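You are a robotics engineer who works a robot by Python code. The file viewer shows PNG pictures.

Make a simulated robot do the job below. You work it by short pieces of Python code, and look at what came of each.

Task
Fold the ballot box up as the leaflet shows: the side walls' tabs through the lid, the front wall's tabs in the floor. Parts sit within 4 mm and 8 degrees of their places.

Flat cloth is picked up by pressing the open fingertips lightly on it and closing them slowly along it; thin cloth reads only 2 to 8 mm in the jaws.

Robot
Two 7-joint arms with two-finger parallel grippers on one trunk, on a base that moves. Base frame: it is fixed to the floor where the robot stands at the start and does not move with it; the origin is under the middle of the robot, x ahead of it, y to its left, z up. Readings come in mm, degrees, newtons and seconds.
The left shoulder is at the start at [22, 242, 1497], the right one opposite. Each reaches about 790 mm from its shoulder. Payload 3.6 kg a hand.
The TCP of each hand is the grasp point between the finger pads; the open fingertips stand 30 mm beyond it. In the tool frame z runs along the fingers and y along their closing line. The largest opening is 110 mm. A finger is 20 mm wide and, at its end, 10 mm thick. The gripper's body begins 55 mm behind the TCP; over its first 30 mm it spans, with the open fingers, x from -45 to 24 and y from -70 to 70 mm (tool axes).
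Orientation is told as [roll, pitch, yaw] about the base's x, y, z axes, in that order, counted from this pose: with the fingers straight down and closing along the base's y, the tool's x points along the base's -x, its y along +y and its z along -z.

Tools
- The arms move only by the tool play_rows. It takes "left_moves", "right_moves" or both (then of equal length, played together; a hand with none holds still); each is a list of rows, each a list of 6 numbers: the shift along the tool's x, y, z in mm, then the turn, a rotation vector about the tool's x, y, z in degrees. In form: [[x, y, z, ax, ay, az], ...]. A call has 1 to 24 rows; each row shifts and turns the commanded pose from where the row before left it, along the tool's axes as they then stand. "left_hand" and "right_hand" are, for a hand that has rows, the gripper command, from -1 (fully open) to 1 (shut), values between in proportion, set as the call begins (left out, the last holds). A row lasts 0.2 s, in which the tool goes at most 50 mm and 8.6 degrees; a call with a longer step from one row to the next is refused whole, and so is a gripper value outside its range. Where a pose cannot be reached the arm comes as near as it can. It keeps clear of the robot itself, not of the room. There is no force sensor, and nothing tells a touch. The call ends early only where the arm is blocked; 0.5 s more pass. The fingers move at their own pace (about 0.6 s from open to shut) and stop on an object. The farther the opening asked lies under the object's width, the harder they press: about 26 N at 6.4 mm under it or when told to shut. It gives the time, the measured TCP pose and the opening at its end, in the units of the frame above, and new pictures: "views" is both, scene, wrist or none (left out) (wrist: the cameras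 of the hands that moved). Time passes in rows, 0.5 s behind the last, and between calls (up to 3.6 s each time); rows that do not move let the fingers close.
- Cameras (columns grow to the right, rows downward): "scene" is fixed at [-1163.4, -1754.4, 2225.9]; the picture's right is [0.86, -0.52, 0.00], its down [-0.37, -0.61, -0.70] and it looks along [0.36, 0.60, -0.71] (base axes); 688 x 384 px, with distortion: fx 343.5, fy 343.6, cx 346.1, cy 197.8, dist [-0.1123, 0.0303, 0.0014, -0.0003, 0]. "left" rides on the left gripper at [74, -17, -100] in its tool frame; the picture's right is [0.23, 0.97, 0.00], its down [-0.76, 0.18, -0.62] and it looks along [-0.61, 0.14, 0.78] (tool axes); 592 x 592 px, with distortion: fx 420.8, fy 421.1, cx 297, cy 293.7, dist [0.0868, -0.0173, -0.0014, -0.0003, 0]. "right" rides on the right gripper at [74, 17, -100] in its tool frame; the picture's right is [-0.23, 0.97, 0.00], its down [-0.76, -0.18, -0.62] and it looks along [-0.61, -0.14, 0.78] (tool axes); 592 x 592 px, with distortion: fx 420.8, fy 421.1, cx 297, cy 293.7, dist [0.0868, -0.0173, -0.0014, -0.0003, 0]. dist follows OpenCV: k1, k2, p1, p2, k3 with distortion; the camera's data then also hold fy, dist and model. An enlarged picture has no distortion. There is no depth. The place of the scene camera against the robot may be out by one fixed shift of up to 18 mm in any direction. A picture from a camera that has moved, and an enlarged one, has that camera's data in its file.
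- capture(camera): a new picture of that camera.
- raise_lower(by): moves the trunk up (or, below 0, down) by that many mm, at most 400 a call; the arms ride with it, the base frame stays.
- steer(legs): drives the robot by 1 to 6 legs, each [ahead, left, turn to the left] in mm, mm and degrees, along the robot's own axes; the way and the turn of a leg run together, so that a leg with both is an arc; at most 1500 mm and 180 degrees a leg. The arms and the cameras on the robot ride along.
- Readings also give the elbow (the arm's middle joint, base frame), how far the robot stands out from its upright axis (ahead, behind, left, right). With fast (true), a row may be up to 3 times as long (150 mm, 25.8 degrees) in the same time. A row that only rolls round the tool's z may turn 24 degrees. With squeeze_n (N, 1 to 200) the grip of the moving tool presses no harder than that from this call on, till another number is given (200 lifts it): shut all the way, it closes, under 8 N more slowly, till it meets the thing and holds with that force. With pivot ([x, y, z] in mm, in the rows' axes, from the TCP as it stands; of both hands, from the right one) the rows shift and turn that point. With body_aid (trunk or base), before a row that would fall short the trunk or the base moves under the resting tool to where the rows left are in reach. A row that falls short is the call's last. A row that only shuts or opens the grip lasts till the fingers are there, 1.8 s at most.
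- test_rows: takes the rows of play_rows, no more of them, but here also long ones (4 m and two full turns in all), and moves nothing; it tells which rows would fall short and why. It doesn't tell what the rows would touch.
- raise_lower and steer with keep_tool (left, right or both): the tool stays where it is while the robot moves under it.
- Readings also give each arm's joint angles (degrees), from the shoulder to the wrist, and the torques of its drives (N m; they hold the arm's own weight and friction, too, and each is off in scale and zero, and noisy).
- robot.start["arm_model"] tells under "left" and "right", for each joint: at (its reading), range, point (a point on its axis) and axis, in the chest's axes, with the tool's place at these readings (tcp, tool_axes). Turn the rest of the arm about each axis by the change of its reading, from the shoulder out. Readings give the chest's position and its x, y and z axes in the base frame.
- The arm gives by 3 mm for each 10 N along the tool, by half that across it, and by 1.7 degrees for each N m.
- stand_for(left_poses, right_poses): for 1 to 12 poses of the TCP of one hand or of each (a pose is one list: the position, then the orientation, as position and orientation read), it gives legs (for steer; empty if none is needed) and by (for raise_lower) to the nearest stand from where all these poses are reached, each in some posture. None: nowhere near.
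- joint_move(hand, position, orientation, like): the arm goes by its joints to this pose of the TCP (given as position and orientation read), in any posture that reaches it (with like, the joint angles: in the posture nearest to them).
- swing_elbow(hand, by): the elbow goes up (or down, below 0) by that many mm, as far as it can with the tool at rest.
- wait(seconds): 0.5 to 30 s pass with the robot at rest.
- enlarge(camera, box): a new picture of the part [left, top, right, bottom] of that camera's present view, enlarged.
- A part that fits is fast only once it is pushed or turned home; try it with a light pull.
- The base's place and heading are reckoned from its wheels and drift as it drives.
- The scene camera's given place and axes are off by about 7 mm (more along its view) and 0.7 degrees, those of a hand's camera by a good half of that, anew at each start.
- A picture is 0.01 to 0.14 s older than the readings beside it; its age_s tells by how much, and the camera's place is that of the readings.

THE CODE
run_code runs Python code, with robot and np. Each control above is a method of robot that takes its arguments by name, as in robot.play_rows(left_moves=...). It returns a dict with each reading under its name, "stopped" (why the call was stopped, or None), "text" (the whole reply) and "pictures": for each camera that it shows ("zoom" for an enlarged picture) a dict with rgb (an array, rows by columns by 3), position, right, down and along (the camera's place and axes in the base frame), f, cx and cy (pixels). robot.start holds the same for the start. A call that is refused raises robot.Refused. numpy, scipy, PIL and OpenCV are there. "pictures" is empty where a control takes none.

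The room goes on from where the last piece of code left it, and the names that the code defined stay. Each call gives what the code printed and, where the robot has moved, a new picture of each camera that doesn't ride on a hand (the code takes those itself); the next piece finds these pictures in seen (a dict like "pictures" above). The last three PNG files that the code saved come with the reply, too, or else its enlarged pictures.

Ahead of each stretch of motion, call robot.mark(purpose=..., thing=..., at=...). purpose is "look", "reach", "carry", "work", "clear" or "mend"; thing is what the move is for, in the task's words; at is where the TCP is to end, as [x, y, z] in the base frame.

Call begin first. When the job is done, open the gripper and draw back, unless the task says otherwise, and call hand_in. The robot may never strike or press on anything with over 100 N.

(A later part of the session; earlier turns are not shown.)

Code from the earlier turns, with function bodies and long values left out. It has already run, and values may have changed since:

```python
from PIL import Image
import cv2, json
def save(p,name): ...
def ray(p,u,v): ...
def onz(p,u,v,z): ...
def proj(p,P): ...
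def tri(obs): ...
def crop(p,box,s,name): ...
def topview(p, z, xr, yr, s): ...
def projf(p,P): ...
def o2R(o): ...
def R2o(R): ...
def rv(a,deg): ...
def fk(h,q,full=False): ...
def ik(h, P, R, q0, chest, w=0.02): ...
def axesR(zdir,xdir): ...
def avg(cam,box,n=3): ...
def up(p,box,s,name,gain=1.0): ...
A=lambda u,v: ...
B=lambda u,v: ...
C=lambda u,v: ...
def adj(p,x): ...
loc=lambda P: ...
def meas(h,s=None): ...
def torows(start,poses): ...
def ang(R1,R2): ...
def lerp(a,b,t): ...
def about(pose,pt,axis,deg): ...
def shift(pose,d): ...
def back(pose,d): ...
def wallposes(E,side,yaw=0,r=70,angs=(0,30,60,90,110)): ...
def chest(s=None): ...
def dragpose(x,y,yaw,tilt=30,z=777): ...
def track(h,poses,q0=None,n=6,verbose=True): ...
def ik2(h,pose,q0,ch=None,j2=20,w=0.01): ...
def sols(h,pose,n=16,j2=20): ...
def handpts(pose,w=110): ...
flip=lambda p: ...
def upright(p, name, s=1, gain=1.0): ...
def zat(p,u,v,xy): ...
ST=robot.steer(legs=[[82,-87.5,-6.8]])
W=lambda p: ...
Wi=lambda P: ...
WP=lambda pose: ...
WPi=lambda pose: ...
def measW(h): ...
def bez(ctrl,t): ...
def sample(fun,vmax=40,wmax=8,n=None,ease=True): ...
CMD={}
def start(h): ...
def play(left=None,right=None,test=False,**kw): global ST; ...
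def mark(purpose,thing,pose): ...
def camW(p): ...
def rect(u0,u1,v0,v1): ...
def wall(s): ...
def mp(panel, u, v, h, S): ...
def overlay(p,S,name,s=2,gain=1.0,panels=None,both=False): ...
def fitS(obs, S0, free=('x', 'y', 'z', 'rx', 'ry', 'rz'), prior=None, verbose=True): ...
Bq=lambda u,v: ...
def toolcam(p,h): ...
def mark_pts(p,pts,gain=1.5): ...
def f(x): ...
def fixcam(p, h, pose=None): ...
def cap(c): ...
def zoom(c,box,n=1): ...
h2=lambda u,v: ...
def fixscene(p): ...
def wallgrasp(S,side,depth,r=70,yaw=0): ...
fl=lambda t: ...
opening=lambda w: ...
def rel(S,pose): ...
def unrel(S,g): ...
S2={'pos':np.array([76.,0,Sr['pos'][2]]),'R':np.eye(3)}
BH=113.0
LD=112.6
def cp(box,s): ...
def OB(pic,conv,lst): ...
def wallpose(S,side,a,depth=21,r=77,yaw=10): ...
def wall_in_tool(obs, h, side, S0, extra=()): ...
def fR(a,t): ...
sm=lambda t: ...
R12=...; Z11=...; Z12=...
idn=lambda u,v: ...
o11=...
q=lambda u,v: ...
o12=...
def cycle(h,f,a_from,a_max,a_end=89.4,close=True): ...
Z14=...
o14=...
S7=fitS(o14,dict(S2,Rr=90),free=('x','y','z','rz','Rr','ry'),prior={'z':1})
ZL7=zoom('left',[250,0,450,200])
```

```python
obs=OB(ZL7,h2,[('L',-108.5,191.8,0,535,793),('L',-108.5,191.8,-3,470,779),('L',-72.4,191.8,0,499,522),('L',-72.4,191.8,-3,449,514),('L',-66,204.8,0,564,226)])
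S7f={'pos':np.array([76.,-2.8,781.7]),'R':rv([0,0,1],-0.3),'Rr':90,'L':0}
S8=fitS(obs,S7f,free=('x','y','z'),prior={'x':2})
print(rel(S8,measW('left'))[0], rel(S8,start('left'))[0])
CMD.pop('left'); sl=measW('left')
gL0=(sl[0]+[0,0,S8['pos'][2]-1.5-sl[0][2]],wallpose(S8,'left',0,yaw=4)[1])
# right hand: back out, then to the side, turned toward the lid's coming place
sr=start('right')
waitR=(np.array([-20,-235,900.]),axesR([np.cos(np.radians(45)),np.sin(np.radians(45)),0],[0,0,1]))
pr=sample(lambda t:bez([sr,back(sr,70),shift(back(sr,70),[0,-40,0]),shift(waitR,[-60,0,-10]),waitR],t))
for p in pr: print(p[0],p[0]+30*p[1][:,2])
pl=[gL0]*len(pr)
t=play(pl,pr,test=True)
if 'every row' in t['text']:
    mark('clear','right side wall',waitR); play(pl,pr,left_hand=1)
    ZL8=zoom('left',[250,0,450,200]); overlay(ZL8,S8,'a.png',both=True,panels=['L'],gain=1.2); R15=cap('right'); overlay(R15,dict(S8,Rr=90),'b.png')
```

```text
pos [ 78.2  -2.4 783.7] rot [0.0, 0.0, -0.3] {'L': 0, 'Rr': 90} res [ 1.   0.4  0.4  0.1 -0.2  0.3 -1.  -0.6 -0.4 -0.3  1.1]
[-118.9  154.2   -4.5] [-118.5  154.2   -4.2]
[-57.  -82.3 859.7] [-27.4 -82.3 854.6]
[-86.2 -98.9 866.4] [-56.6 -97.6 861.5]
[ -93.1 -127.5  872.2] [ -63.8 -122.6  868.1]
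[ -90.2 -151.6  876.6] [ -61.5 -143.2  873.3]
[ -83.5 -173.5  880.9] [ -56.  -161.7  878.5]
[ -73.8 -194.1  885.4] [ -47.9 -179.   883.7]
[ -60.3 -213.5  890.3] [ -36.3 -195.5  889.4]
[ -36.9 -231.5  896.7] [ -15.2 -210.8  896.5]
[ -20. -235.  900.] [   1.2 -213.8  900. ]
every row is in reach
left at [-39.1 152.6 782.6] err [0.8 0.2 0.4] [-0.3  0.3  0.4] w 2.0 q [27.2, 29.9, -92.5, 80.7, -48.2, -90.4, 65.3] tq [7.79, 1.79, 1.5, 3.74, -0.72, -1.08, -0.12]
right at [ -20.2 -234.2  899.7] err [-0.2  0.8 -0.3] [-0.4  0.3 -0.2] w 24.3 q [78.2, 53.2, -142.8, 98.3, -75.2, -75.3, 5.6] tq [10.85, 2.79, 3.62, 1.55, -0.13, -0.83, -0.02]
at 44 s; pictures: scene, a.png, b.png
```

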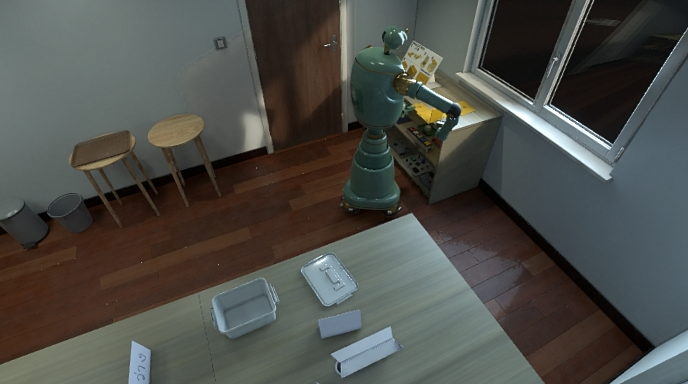

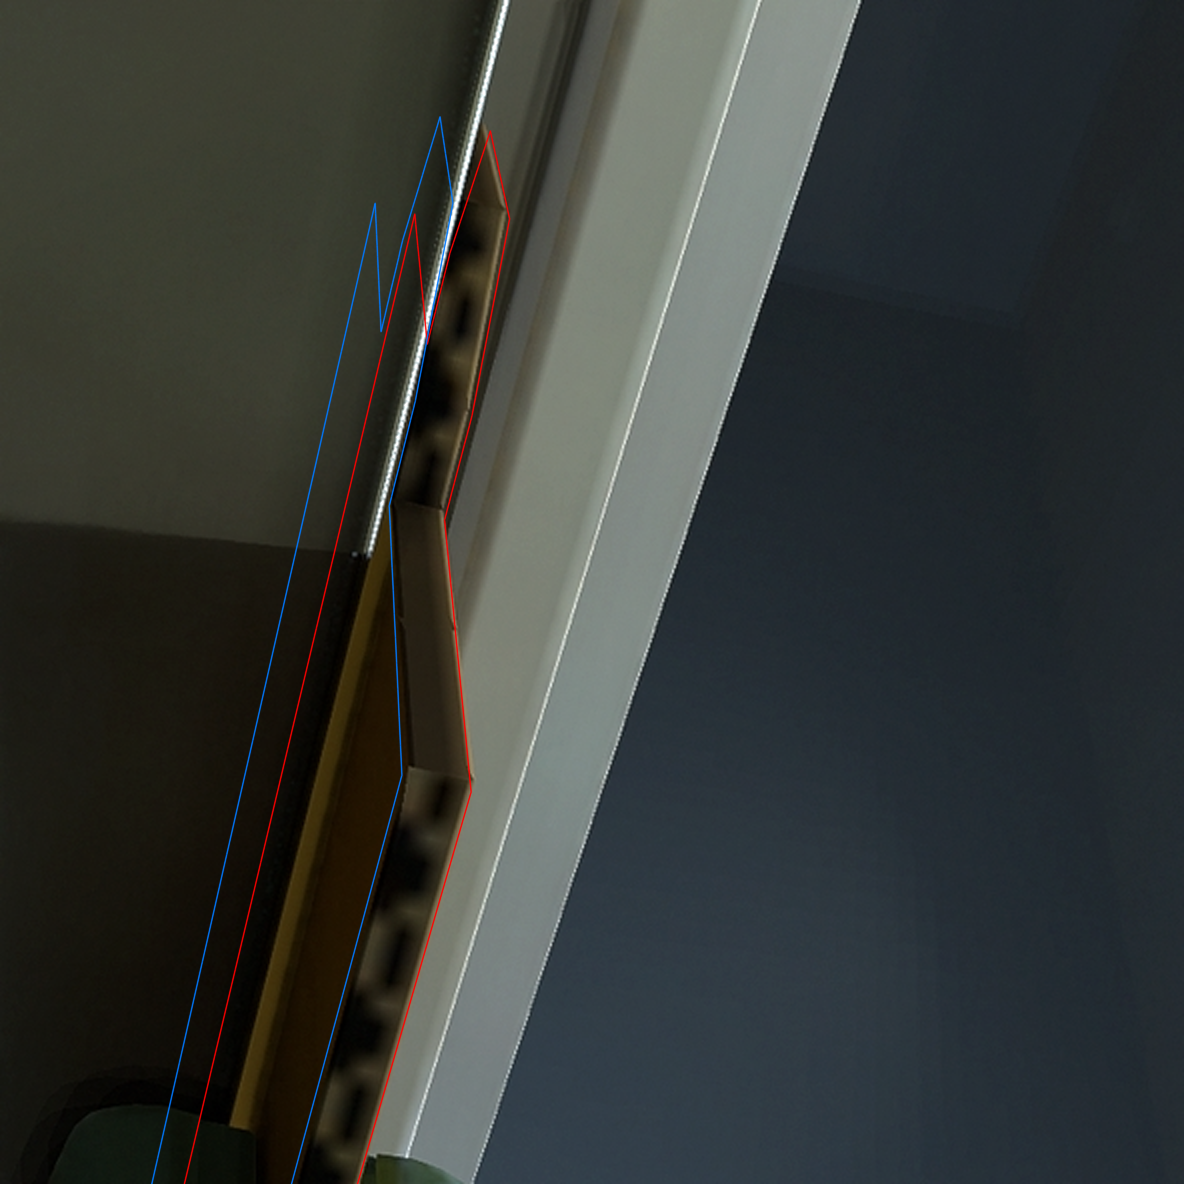

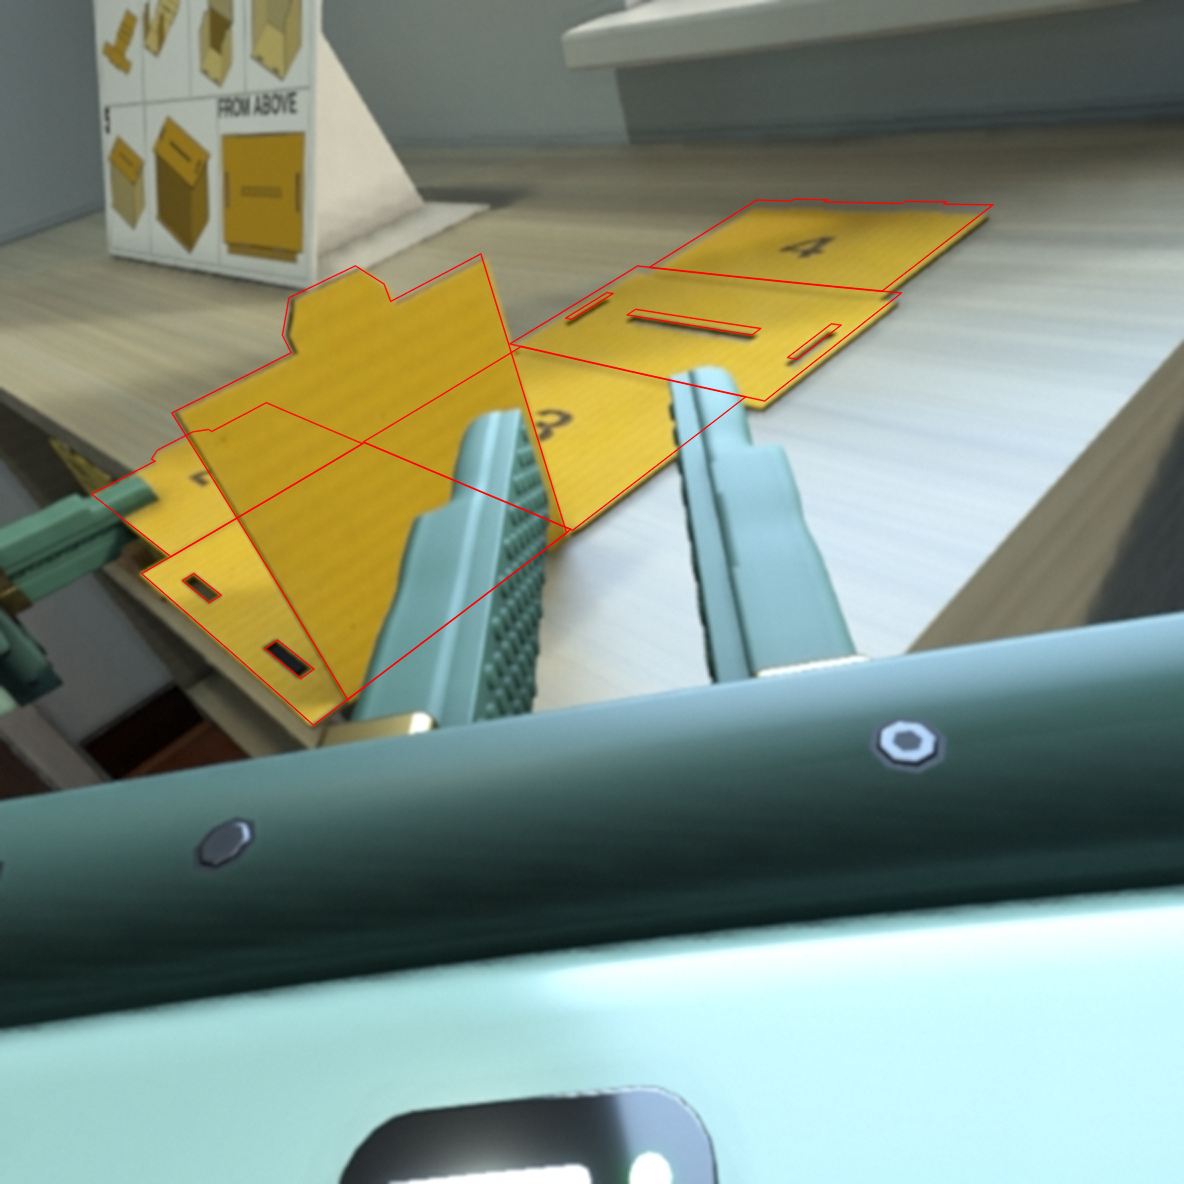

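```python
gL0=start('left'); axL=rv([0,0,1],-0.3)@np.array([1.,0,0])
hL=gL0[0]+rv([0,0,1],-0.3)@np.array([0,-74.2,0.3])
fL=lambda a:about(gL0,hL,axL,a)
steps=[8.5]*14+[6.9,6.6,3.3,0,-4,-8.5,-8.5,-8.5,-8.5,-7.8]
pl=[fL(a) for a in np.cumsum(steps)]; print(np.cumsum(steps)[[16,-1]])
t=play(pl,None,test=True)
if 'every row' in t['text']:
    mark('work','left side wall',pl[-1]); play(pl,None)
    ZL9=zoom('left',[200,0,400,200])
    play([pl[-1]],None,left_hand=opening(24))
    ZL10=zoom('left',[200,0,400,200]); L10=cap('left')
    Image.fromarray(np.hstack([ZL9['rgb'],ZL10['rgb']])).save('a.png'); save(L10,'b.png')
```

```text
[135.8  90. ]
every row is in reach
left at [-40.8  80.4 856.6] err [-0.5  1.9 -0.1] [-0.2 -0.1  0.1] w 2.0 q [40.6, 23.9, -104.3, 97.5, -19.0, -110.9, -32.4] tq [7.99, -0.55, 1.71, 3.84, -0.45, -0.65, -0.13]
left at [-40.3  79.  855.6] err [-0.1  0.5 -1.1] [-0.2 -0.1 -0.1] w 23.8 q [40.6, 23.7, -104.3, 97.2, -19.0, -111.0, -32.4] tq [9.14, -0.47, 2.26, 4.17, -0.82, -1.0, -0.15]
at 50 s; pictures: scene, a.png, b.png
```

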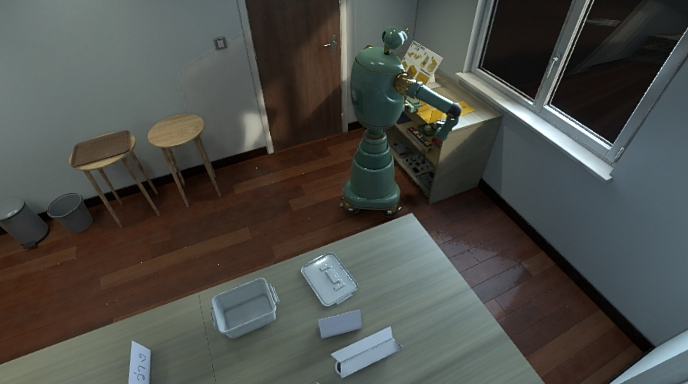

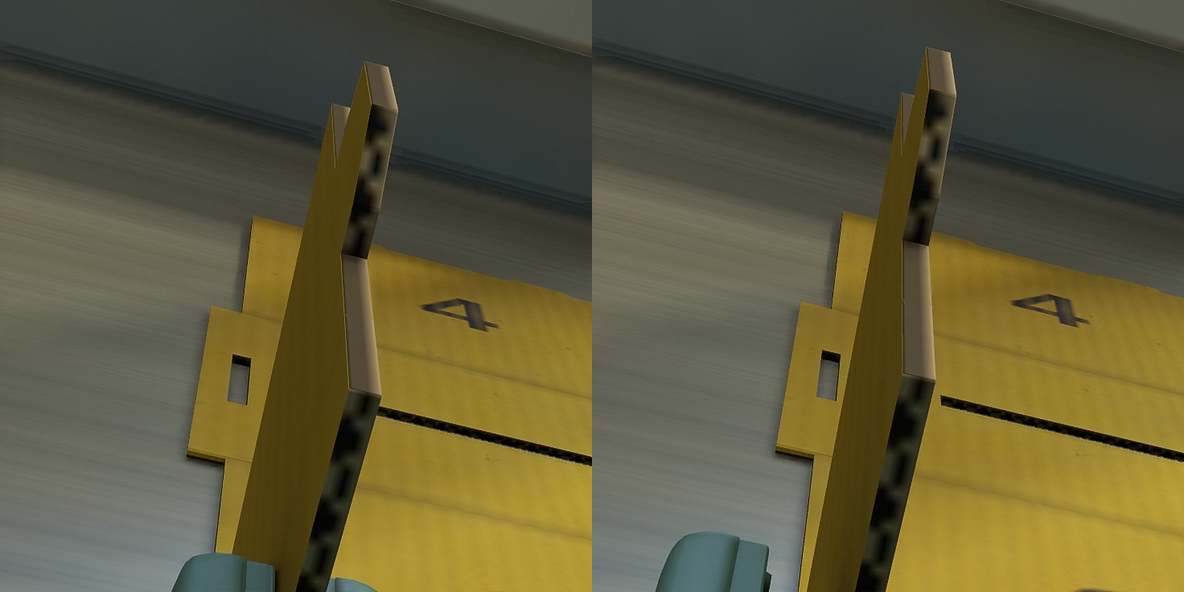

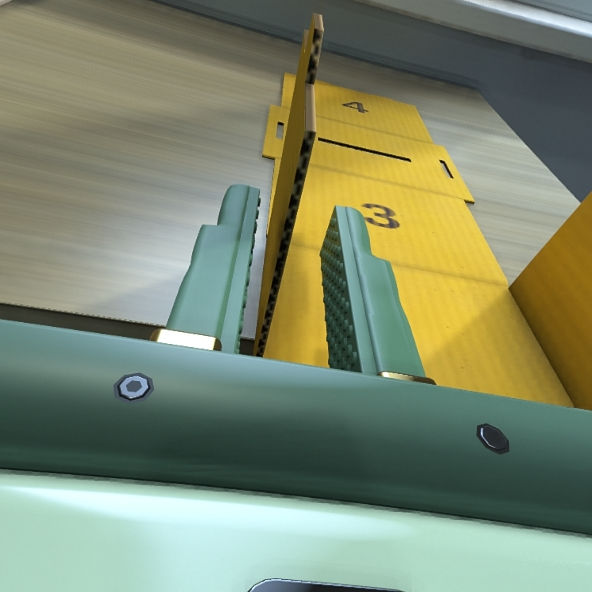

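```python
o9=OB(ZL9,idn,[('L',-43.8,204.8,-3,365,61),('L',-43.8,204.8,0,389,67),('L',-66,204.8,-3,372,105),('L',-66,204.8,0,398,111),('L',-72.4,191.8,-3,342,254),('L',-72.4,191.8,0,368,259),('L',-108.5,191.8,-3,349,388),('L',-108.5,191.8,0,381,395),('L',-1.3,191.8,-3,332,103),
('front',338.5,81.7,0,253,215),('lid',226.5,92.3,0,211,306),('lid',113.5,92.3,0,187,450),('lid',188,83,0,232,354),('lid',188,77.5,0,251,357),('lid',151.5,83,0,227,401),('lid',151.5,77.5,0,246,405)])
o10=OB(ZL10,q,[('L',-43.8,204.8,-3,926,47),('L',-43.8,204.8,0,950,52),('L',-66,204.8,-3,930,88),('L',-66,204.8,0,956,94),('L',-72.4,191.8,-3,903,240),('L',-72.4,191.8,0,929,245),('L',-108.5,191.8,-3,903,374),('L',-108.5,191.8,0,935,380),('L',-1.3,191.8,-3,901,93),
('front',338.5,81.7,0,843,211),('lid',226.5,92.3,0,801,303),('lid',113.5,92.3,0,776,446),('lid',188,83,0,822,350),('lid',188,77.5,0,841,353),('lid',151.5,83,0,817,397),('lid',151.5,77.5,0,836,401),('lid',174,45,0,941,394)])
S9=fitS(o9,dict(S8,L=90),free=('x','y','z','rz','L','ry'),prior={'z':1})
S10=fitS(o10,dict(S8,L=88),free=('x','y','z','rz','L','ry'),prior={'z':1})
ZL11=zoom('left',[370,80,590,300]); overlay(ZL11,S10,'a.png')
```

```text
pos [ 77.4  -0.1 782.9] rot [-0.0, 0.29, -0.26] {'L': np.float64(89.98), 'Rr': 90} res [-0.2 -0.2  0.2  0.1 -0.2 -0.5  0.5  0.1 -0.5 -0.1 -0.1  0.6 -0.2 -0.2
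  0.5  0.2 -0.1 -0.  -0.   0.5  0.1 -0.3  0.1 -0.5  0.4  0.  -0.3  0.4
  0.2 -0.3 -0.1 -0.2 -0.8]
pos [ 77.6  -1.2 782.7] rot [-0.0, 0.2, -0.4] {'L': np.float64(88.49), 'Rr': 90} res [-0.2 -0.4  0.3 -0.  -0.4 -0.1  0.5  0.2 -0.5  0.1  0.1  0.6 -0.4 -0.3
  0.6  0.2  0.  -0.5  0.   0.5  0.1 -0.6  0.3 -0.5  0.3  0.1 -0.3  0.4
  0.1 -0.2 -0.1 -0.1 -0.3  0.5 -1. ]
at 50 s; pictures: a.png
```

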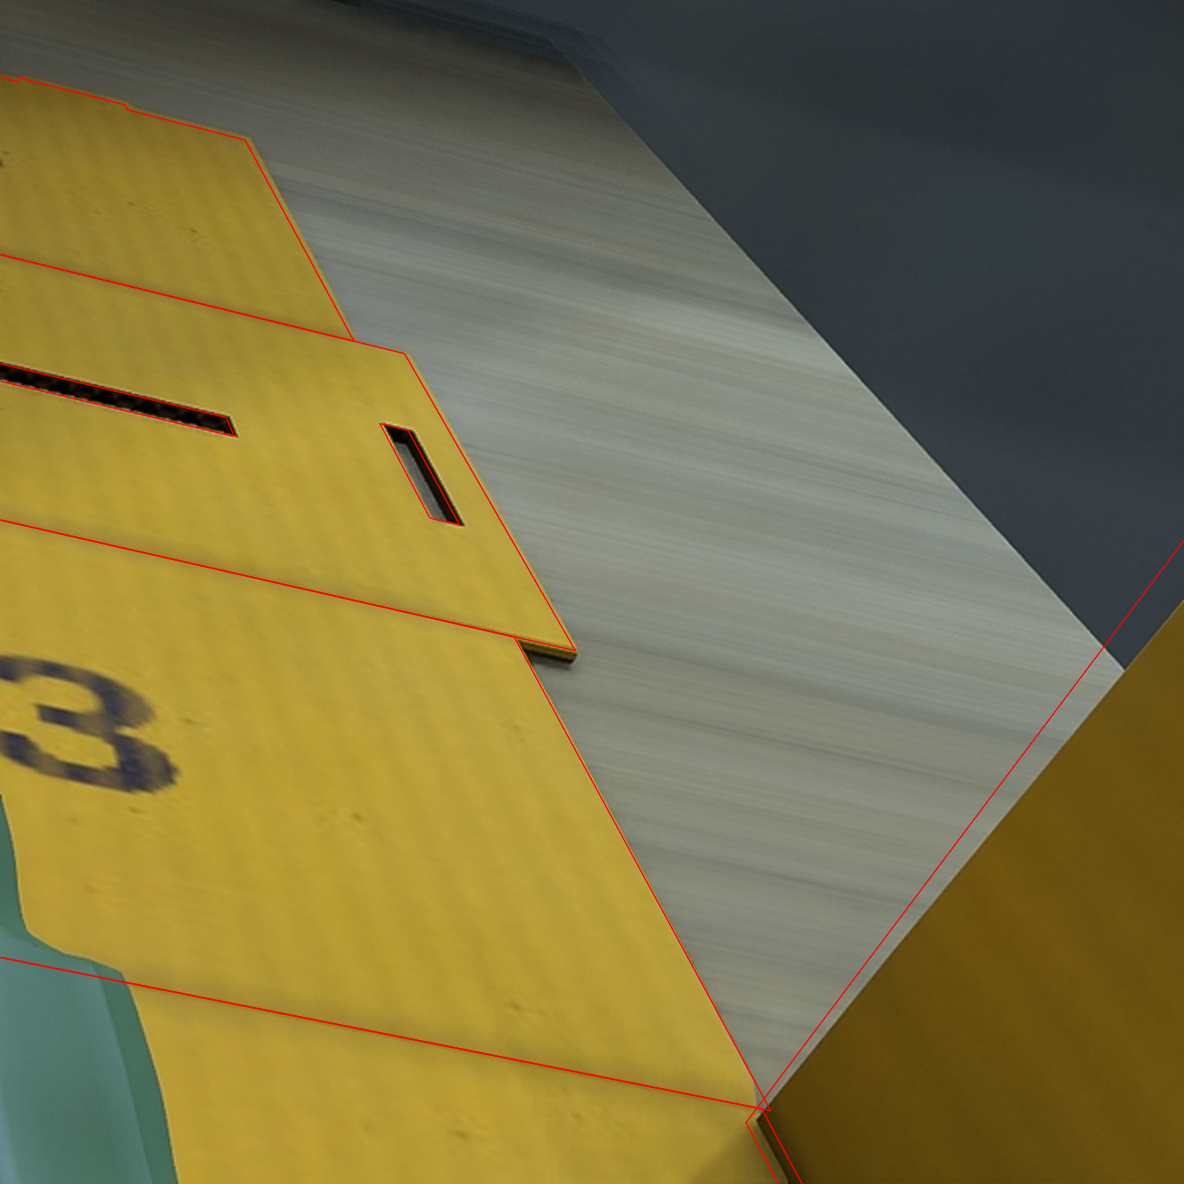

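```python
R16=cap('right'); ZL12=zoom('left',[200,0,400,200])
Image.fromarray(np.hstack([ZL10['rgb'],ZL12['rgb']])).save('a.png')
im=np.hstack([R15['rgb'][100:400,50:350],R16['rgb'][100:400,50:350]]); Image.fromarray(cv2.resize(im,None,fx=2,fy=2,interpolation=cv2.INTER_CUBIC)).save('b.png')
ZR16=zoom('right',[20,100,320,400]); overlay(ZR16,dict(S10,R=rv([0,0,1],-0.4),pos=S10['pos']+[-1,-1.5,-1]),'c.png',both=True)
```

```text
at 50 s; pictures: a.png, b.png, c.png
```

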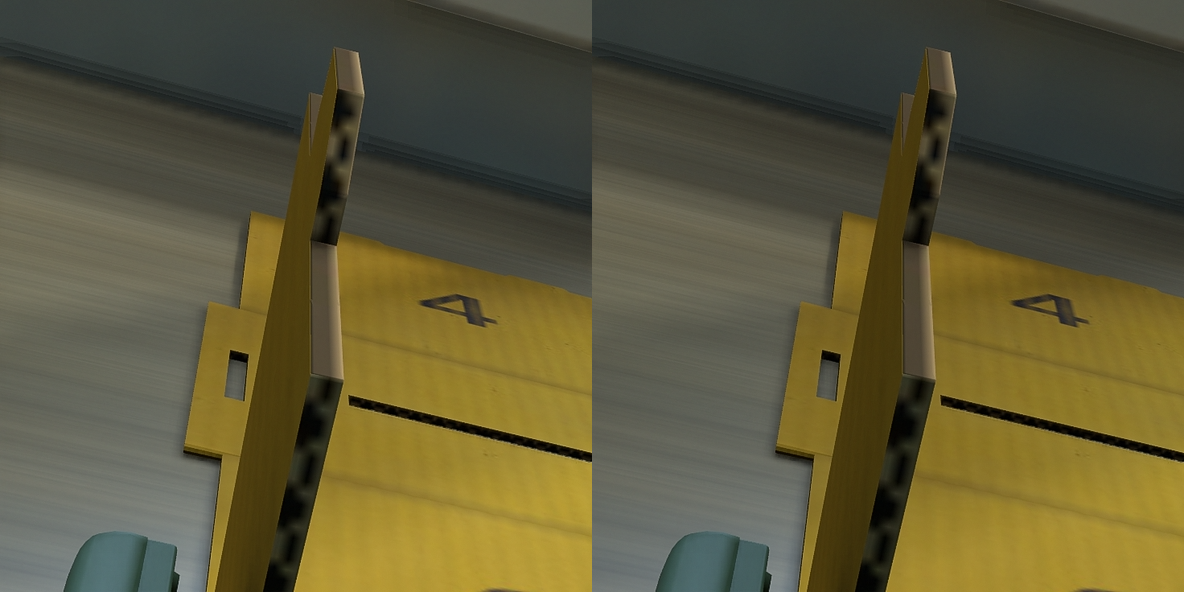

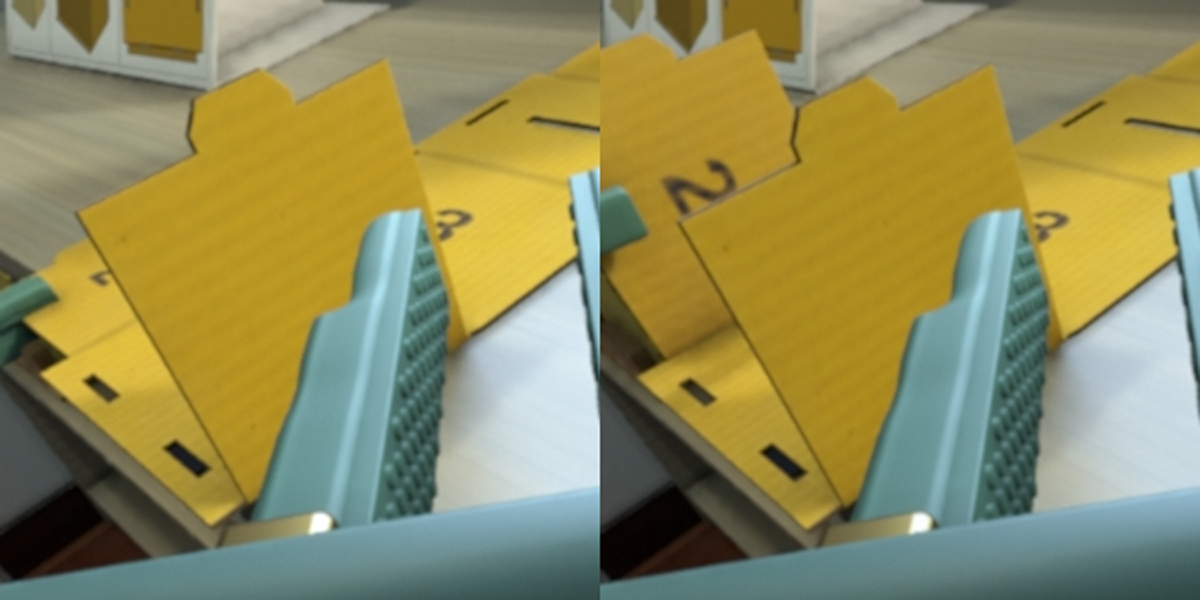

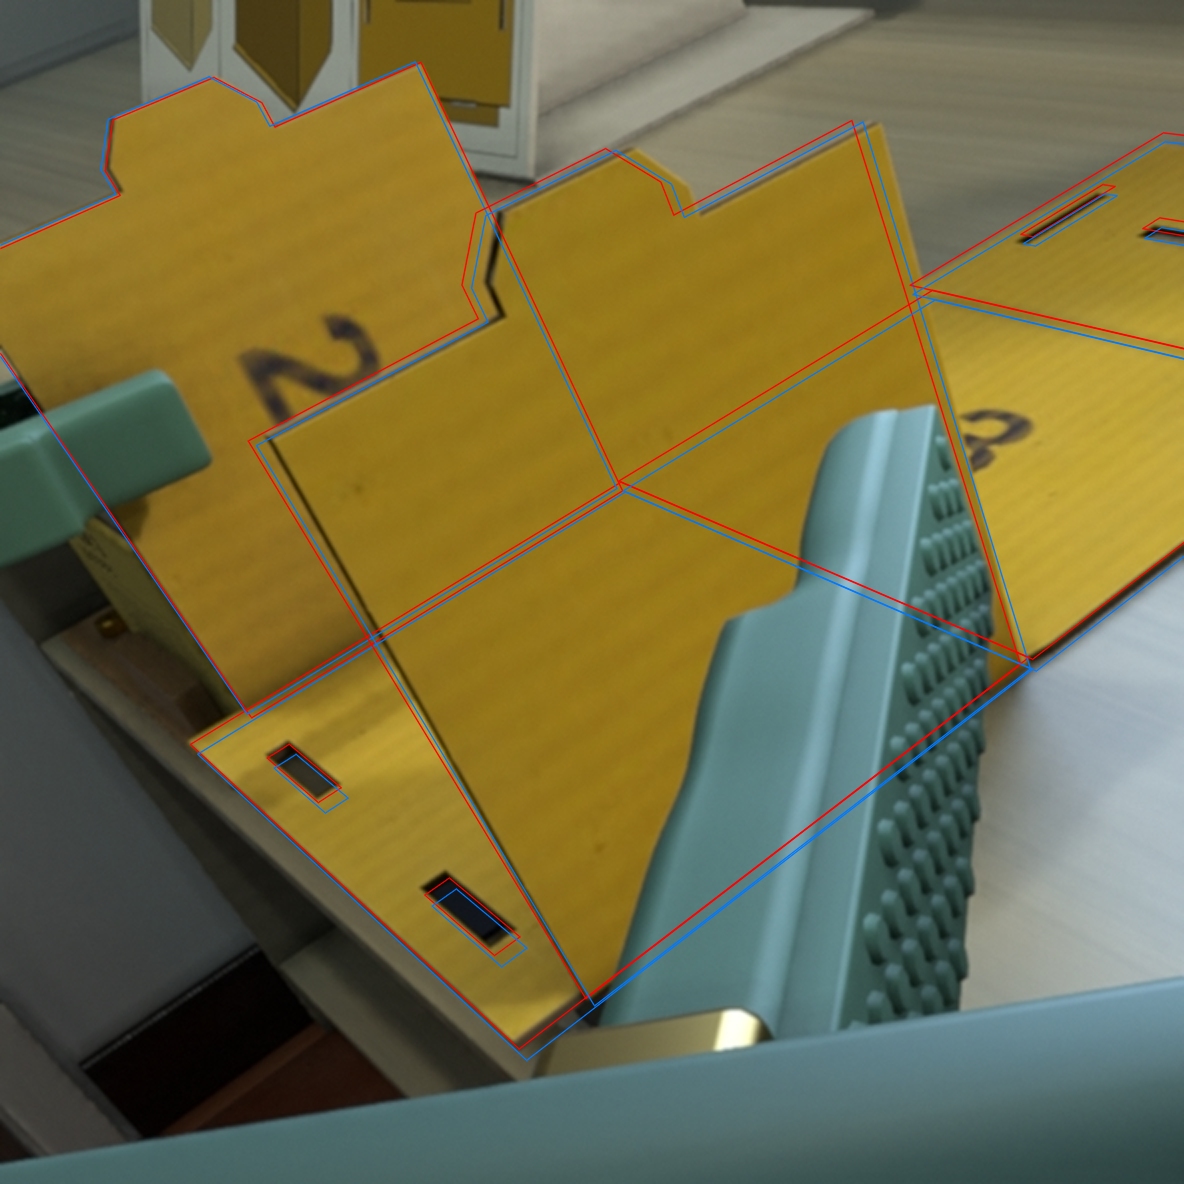

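```python
seqL=[ZL12]; seqR=[ZL11]; ts=[ST['t']]
for w_ in (3,6):
    ST=robot.wait(seconds=w_); ts.append(ST['t'])
    seqL.append(zoom('left',[200,0,400,200])); seqR.append(zoom('left',[370,80,590,300]))
print(ts)
Image.fromarray(np.hstack([p['rgb'][:,200:450] for p in seqL])).save('a.png')
Image.fromarray(np.hstack([p['rgb'][250:,350:] for p in seqR])).save('b.png')
```

```text
[49.8, 52.8, 58.8]
at 59 s; pictures: scene, a.png, b.png
```

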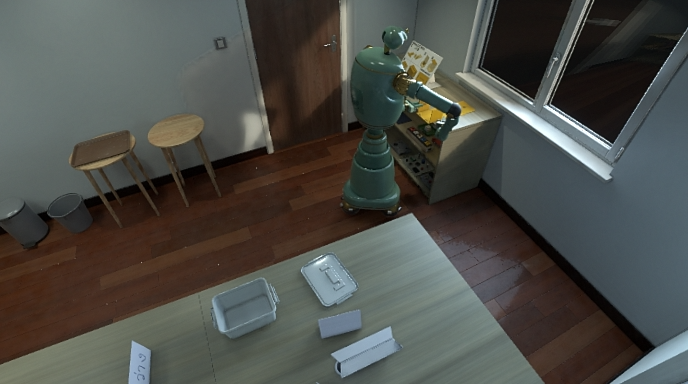

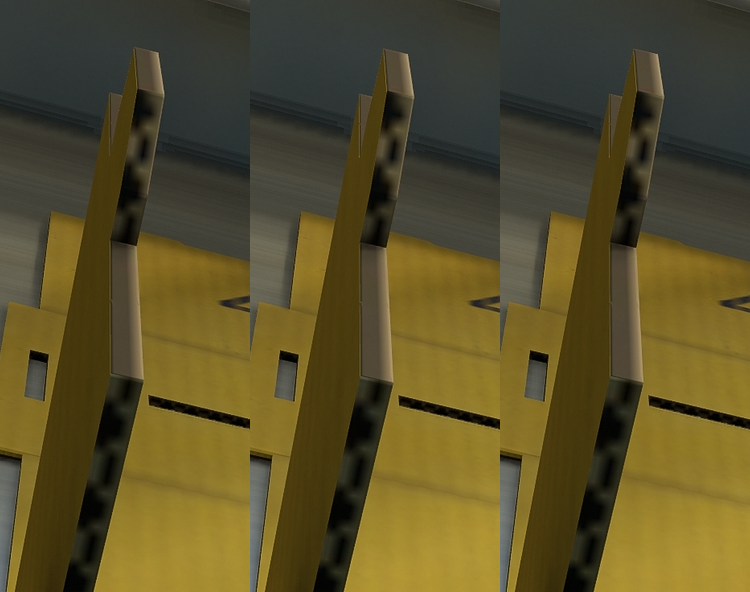

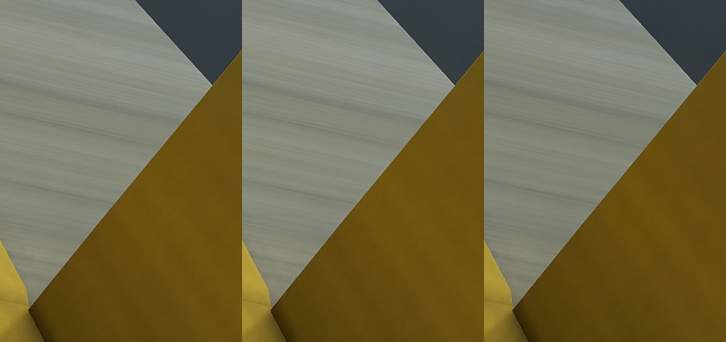

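```python
za1=zoom('right',[110,290,210,390],2); za2=zoom('right',[45,240,145,340],2); za3=zoom('left',[460,240,560,340],2); za4=zoom('left',[220,270,320,370],2)
Image.fromarray(np.clip(np.vstack([np.hstack([za1['rgb'],za2['rgb']]),np.hstack([za3['rgb'],za4['rgb']])])*1.3,0,255).astype(np.uint8)).save('a.png')
```

```text
at 59 s; pictures: a.png
```

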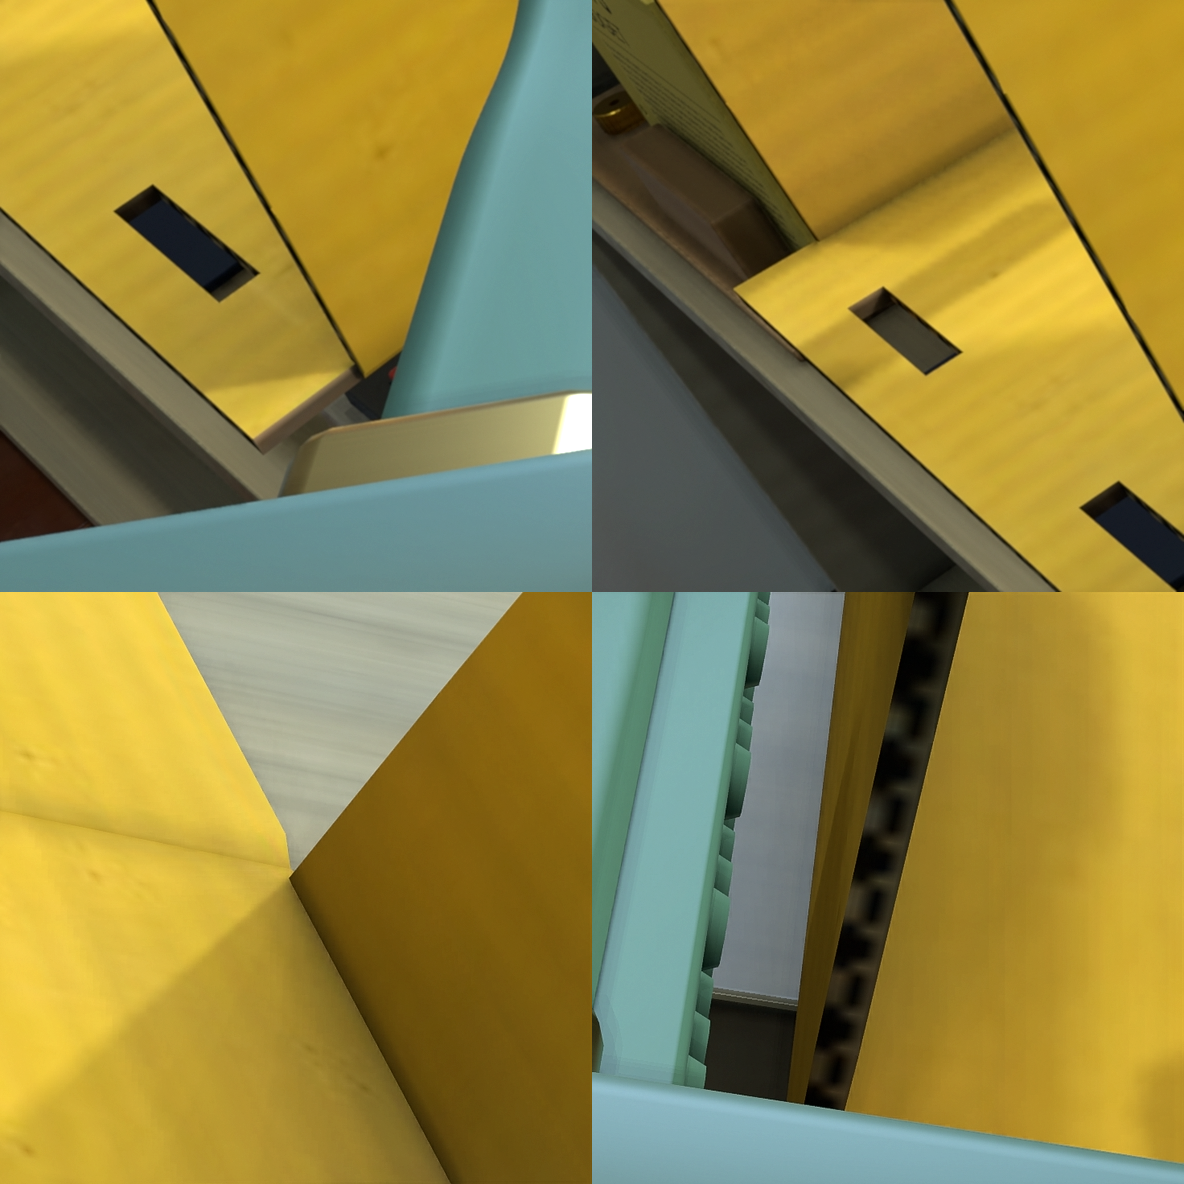

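```python
gL1=start('left'); hL1=hL+np.array([0,-1.1,1.2])
fL1=lambda a:about(gL1,hL1,axL,a-90)
mark('work','left side wall',gL1)
if cycle('left',fL1,88.6,141.2,90.0):
    ZL13=zoom('left',[200,0,400,200])
    play([fL1(90)],None,left_hand=opening(20))
    ZL14=zoom('left',[200,0,400,200]); ZL15=zoom('left',[370,80,590,300])
    Image.fromarray(np.hstack([ZL13['rgb'],ZL14['rgb']])).save('a.png')
    Image.fromarray(np.hstack([seqR[-1]['rgb'],ZL15['rgb']])).save('b.png')
```

```text
left at [-39.5  80.4 855.6] err [ 0.8  0.2 -1.1] [-0.2 -0.  -0.1] w 2.0 q [40.5, 24.1, -104.1, 97.5, -19.4, -110.5, -31.3] tq [8.8, -0.68, 2.12, 3.55, -0.78, -0.63, -0.04]
every row is in reach
left at [-38.1  78.8 856.4] err [ 2.2  0.3 -0.3] [-0.2  0.2  0.1] w 2.0 q [41.3, 23.6, -104.6, 97.3, -17.9, -111.3, -32.1] tq [8.6, -1.33, 2.55, 3.67, -0.88, -1.25, -0.16]
left at [-38.3  79.  856.6] err [ 2.   0.5 -0.1] [-0.2  0.2  0.2] w 20.0 q [41.2, 23.6, -104.6, 97.4, -17.9, -111.4, -32.2] tq [9.26, -1.3, 2.15, 3.7, -0.93, -0.99, -0.05]
at 64 s; pictures: scene, a.png, b.png
```

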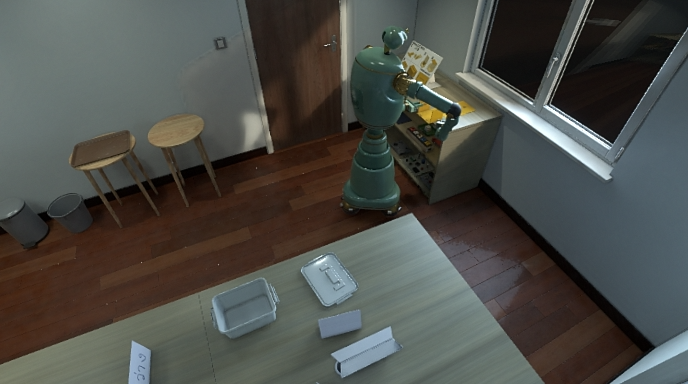

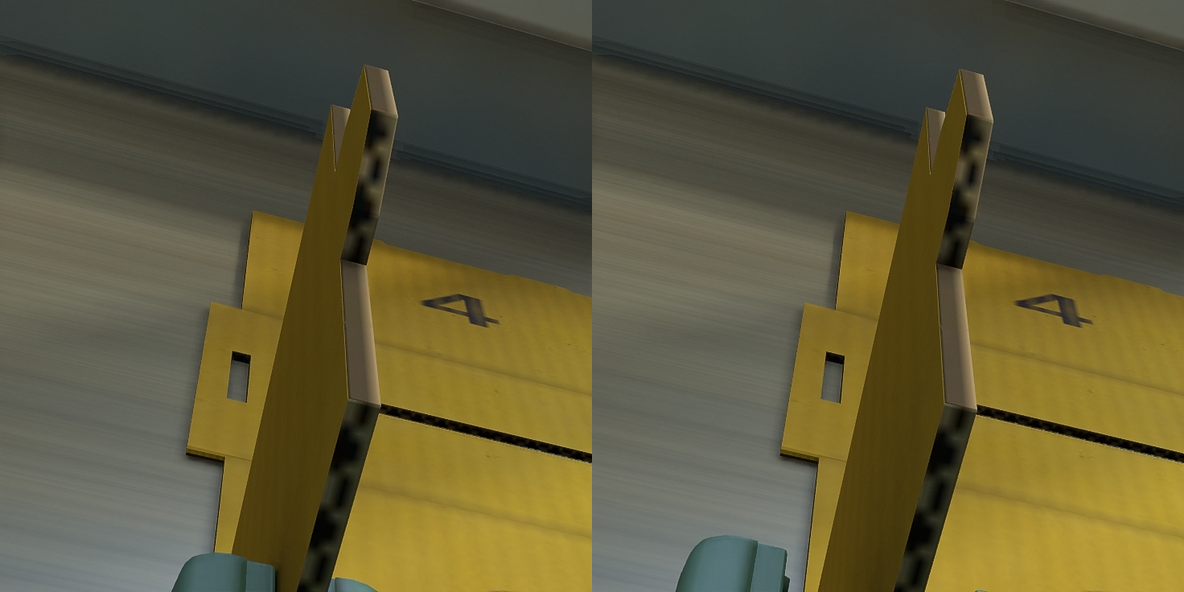

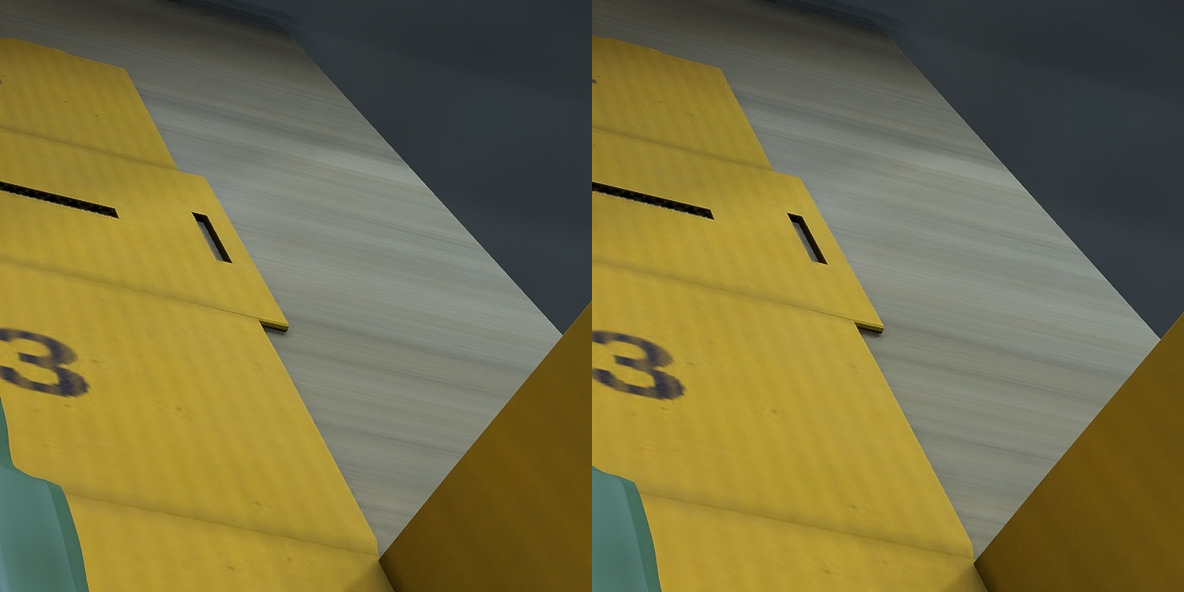

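```python
SB={'pos':np.array([77.5,-1.5,781.8]),'R':rv([0,0,1],-0.4),'L':90,'Rr':87}
def edgegrasp(S,panel,side,d,depth=20,yaw=0):
    # pinch a side edge of the chain, d from the panel's own crease; camera on the far (outer) side
    s=1 if side=='left' else -1
    u0={'back':0,'lid':BH,'front':BH+LD}[panel]; hw=91.9 if panel=='lid' else 81.4
    tip=mp(panel,u0+d,s*(hw-depth),-1.4,S); eu=mp(panel,u0+d+1,s*(hw-depth),-1.4,S)-tip; ev=S['R'][:,1]
    zd=-s*ev*np.cos(np.radians(yaw))+eu*np.sin(np.radians(yaw))
    return (tip-30*zd,axesR(zd,eu))
def pitched(S,a,da=0):
    pv=S['pos']+np.array([0,0,-3.]); Rr=rv(S['R'][:,1],a); T=dict(S); T['pos']=pv+Rr@(S['pos']-pv)+[da,0,0]; T['R']=Rr@S['R']; return T
def P6(p): b=WP(p); return np.r_[b[0],R2o(b[1])].tolist()
rp=[wallpose(SB,'right',90,50,77,0),wallpose(SB,'right',141,50,77,0),wallpose(pitched(SB,85,-20),'right',90,50,77,0),edgegrasp(dict(SB,back=70,lid=20),'front','right',60)]
lp=[edgegrasp(dict(SB,back=50),'lid','left',88),edgegrasp(dict(SB,back=90,lid=85),'lid','left',88)]
for p in rp+lp: print(p[0])
print(robot.stand_for(left_poses=[P6(p) for p in lp],right_poses=[P6(p) for p in rp])['text'])
CMD['left']=start('left')
s0=start('left')
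for bk in (50,60,70):
    g=edgegrasp(dict(SB,back=bk),'lid','left',88)
    print(bk,robot.test_rows(left_moves=torows(s0,[back(s0,50),shift(back(g,60),[-120,30,0]),g]))['text'])
```

```text
[-11.2 -80.9 857.3]
[-10.7 -21.  828.8]
[127.5 -82.  873.4]
[ 115.4  -93.2 1059.1]
[207.3  99.5 934.3]
[ -9.5 101.  900.9]
code48:16: UserWarning: Gimbal lock detected. Setting third angle to zero since it is not possible to uniquely determine all angles.
  print(robot.stand_for(left_poses=[P6(p) for p in lp],right_poses=[P6(p) for p in rp])['text'])
legs: [[150.0, 150.0, 0.0]]
by: -100.0
50 left hand would fall short: row 3 (row 3: the arm is stretched; short by 125.0 mm and 0.0 degrees; the last pose is in reach with the trunk moved by -200.0 mm; with body_aid the robot looks for a place from which the rows are in reach)
60 left hand would fall short: row 3 (row 3: the arm is stretched; short by 66.0 mm and 0.0 degrees; the last pose is in reach with the trunk moved by -150.0 mm; with body_aid the robot looks for a place from which the rows are in reach)
70 left hand would fall short: row 3 (row 3: the arm is stretched; short by 9.0 mm and 0.0 degrees; the last pose is in reach with the trunk moved by -100.0 mm; with body_aid the robot looks for a place from which the rows are in reach)
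at 64 s; pictures: scene
```

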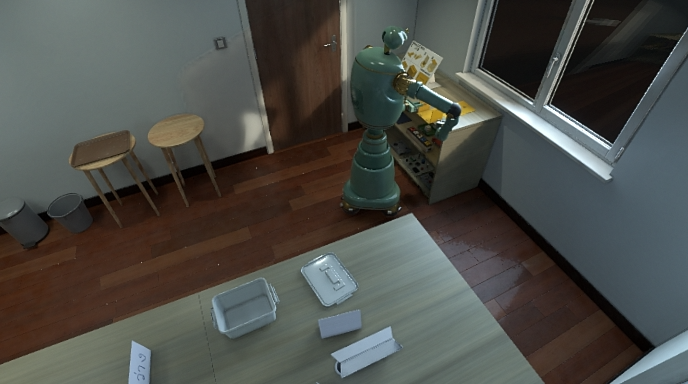

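```python
sl=start('left'); sr=start('right')
waitL=(np.array([-10,245,905.]),axesR([np.cos(np.radians(50)),-np.sin(np.radians(50)),0],[0,0,1]))
pl=sample(lambda t:bez([sl,back(sl,75),shift(back(sl,75),[0,20,0]),shift(waitL,[-70,0,-10]),waitL],t))
gR=wallpose(dict(SB,pos=SB['pos']+[-0.5,-1.0,0]),'right',87,45,77,3)
preR=back(gR,75)
pr=sample(lambda t:bez([sr,shift(sr,[-70,20,-10]),shift(back(gR,105),[0,-10,0]),back(gR,100),back(gR,60)],t))+sample(lambda t:lerp(back(gR,60),gR,t),vmax=25,ease=False)
print(len(pl),len(pr))
for p in pr: print(p[0],p[0]+30*p[1][:,2])
for p in pl[:3]: print(p[0],p[0]+30*p[1][:,2])
t=play(pl,pr,test=True)
if 'every row' in t['text']:
    mark('mend','right side wall',gR); play(pl,pr,left_hand=opening(44),right_hand=opening(36))
    Z17=zoom('right',[200,0,400,200]); R17=cap('right'); L17=cap('left'); overlay(R17,SB,'a.png',both=True); overlay(L17,SB,'b.png',both=True)
```

```text
9 11
[ -37.1 -227.6  897. ] [ -15.5 -206.7  897. ]
[ -64.7 -203.8  889.8] [ -41.  -185.5  889.7]
[ -82.  -179.7  883.5] [ -56.  -164.7  883.1]
[ -93.9 -156.8  877.8] [ -66.2 -145.3  877.1]
[-102.3 -134.1  872.4] [ -73.4 -126.4  871.5]
[-106.6 -111.2  867.1] [ -76.9 -107.4  865.9]
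[-95.2 -87.9 861.6] [-65.3 -87.7 860.1]
[-76.6 -85.6 860.3] [-46.6 -85.8 858.8]
[-56.6 -85.7 859.3] [-26.6 -85.8 857.7]
[-36.6 -85.8 858.2] [ -6.7 -85.9 856.7]
[-16.6 -85.9 857.2] [ 13.3 -86.  855.6]
[-59.2  79.3 858.1] [-29.3  79.1 856. ]
[-92.   95.  862.9] [-62.1  93.1 860.9]
[-97.2 122.9 869.1] [-67.8 117.  867.5]
every row is in reach
left at [-10.2 245.9 905.5] err [-0.2  0.9  0.5] [-0.1  0.2  0.2] w 43.9 q [68.4, 60.1, -124.6, 93.1, -97.3, -64.4, 15.6] tq [9.53, 4.06, 2.73, 1.69, 0.02, -1.23, -0.15]
right at [-16.5 -85.2 858.1] err [0.1 0.7 0.9] [-0.4  0.1 -0.2] w 36.1 q [37.1, 24.1, -96.0, 94.6, -26.2, -102.0, -36.2] tq [9.19, -0.31, 3.78, 4.7, -0.87, -0.58, 0.02]
at 67 s; pictures: scene, a.png, b.png
```

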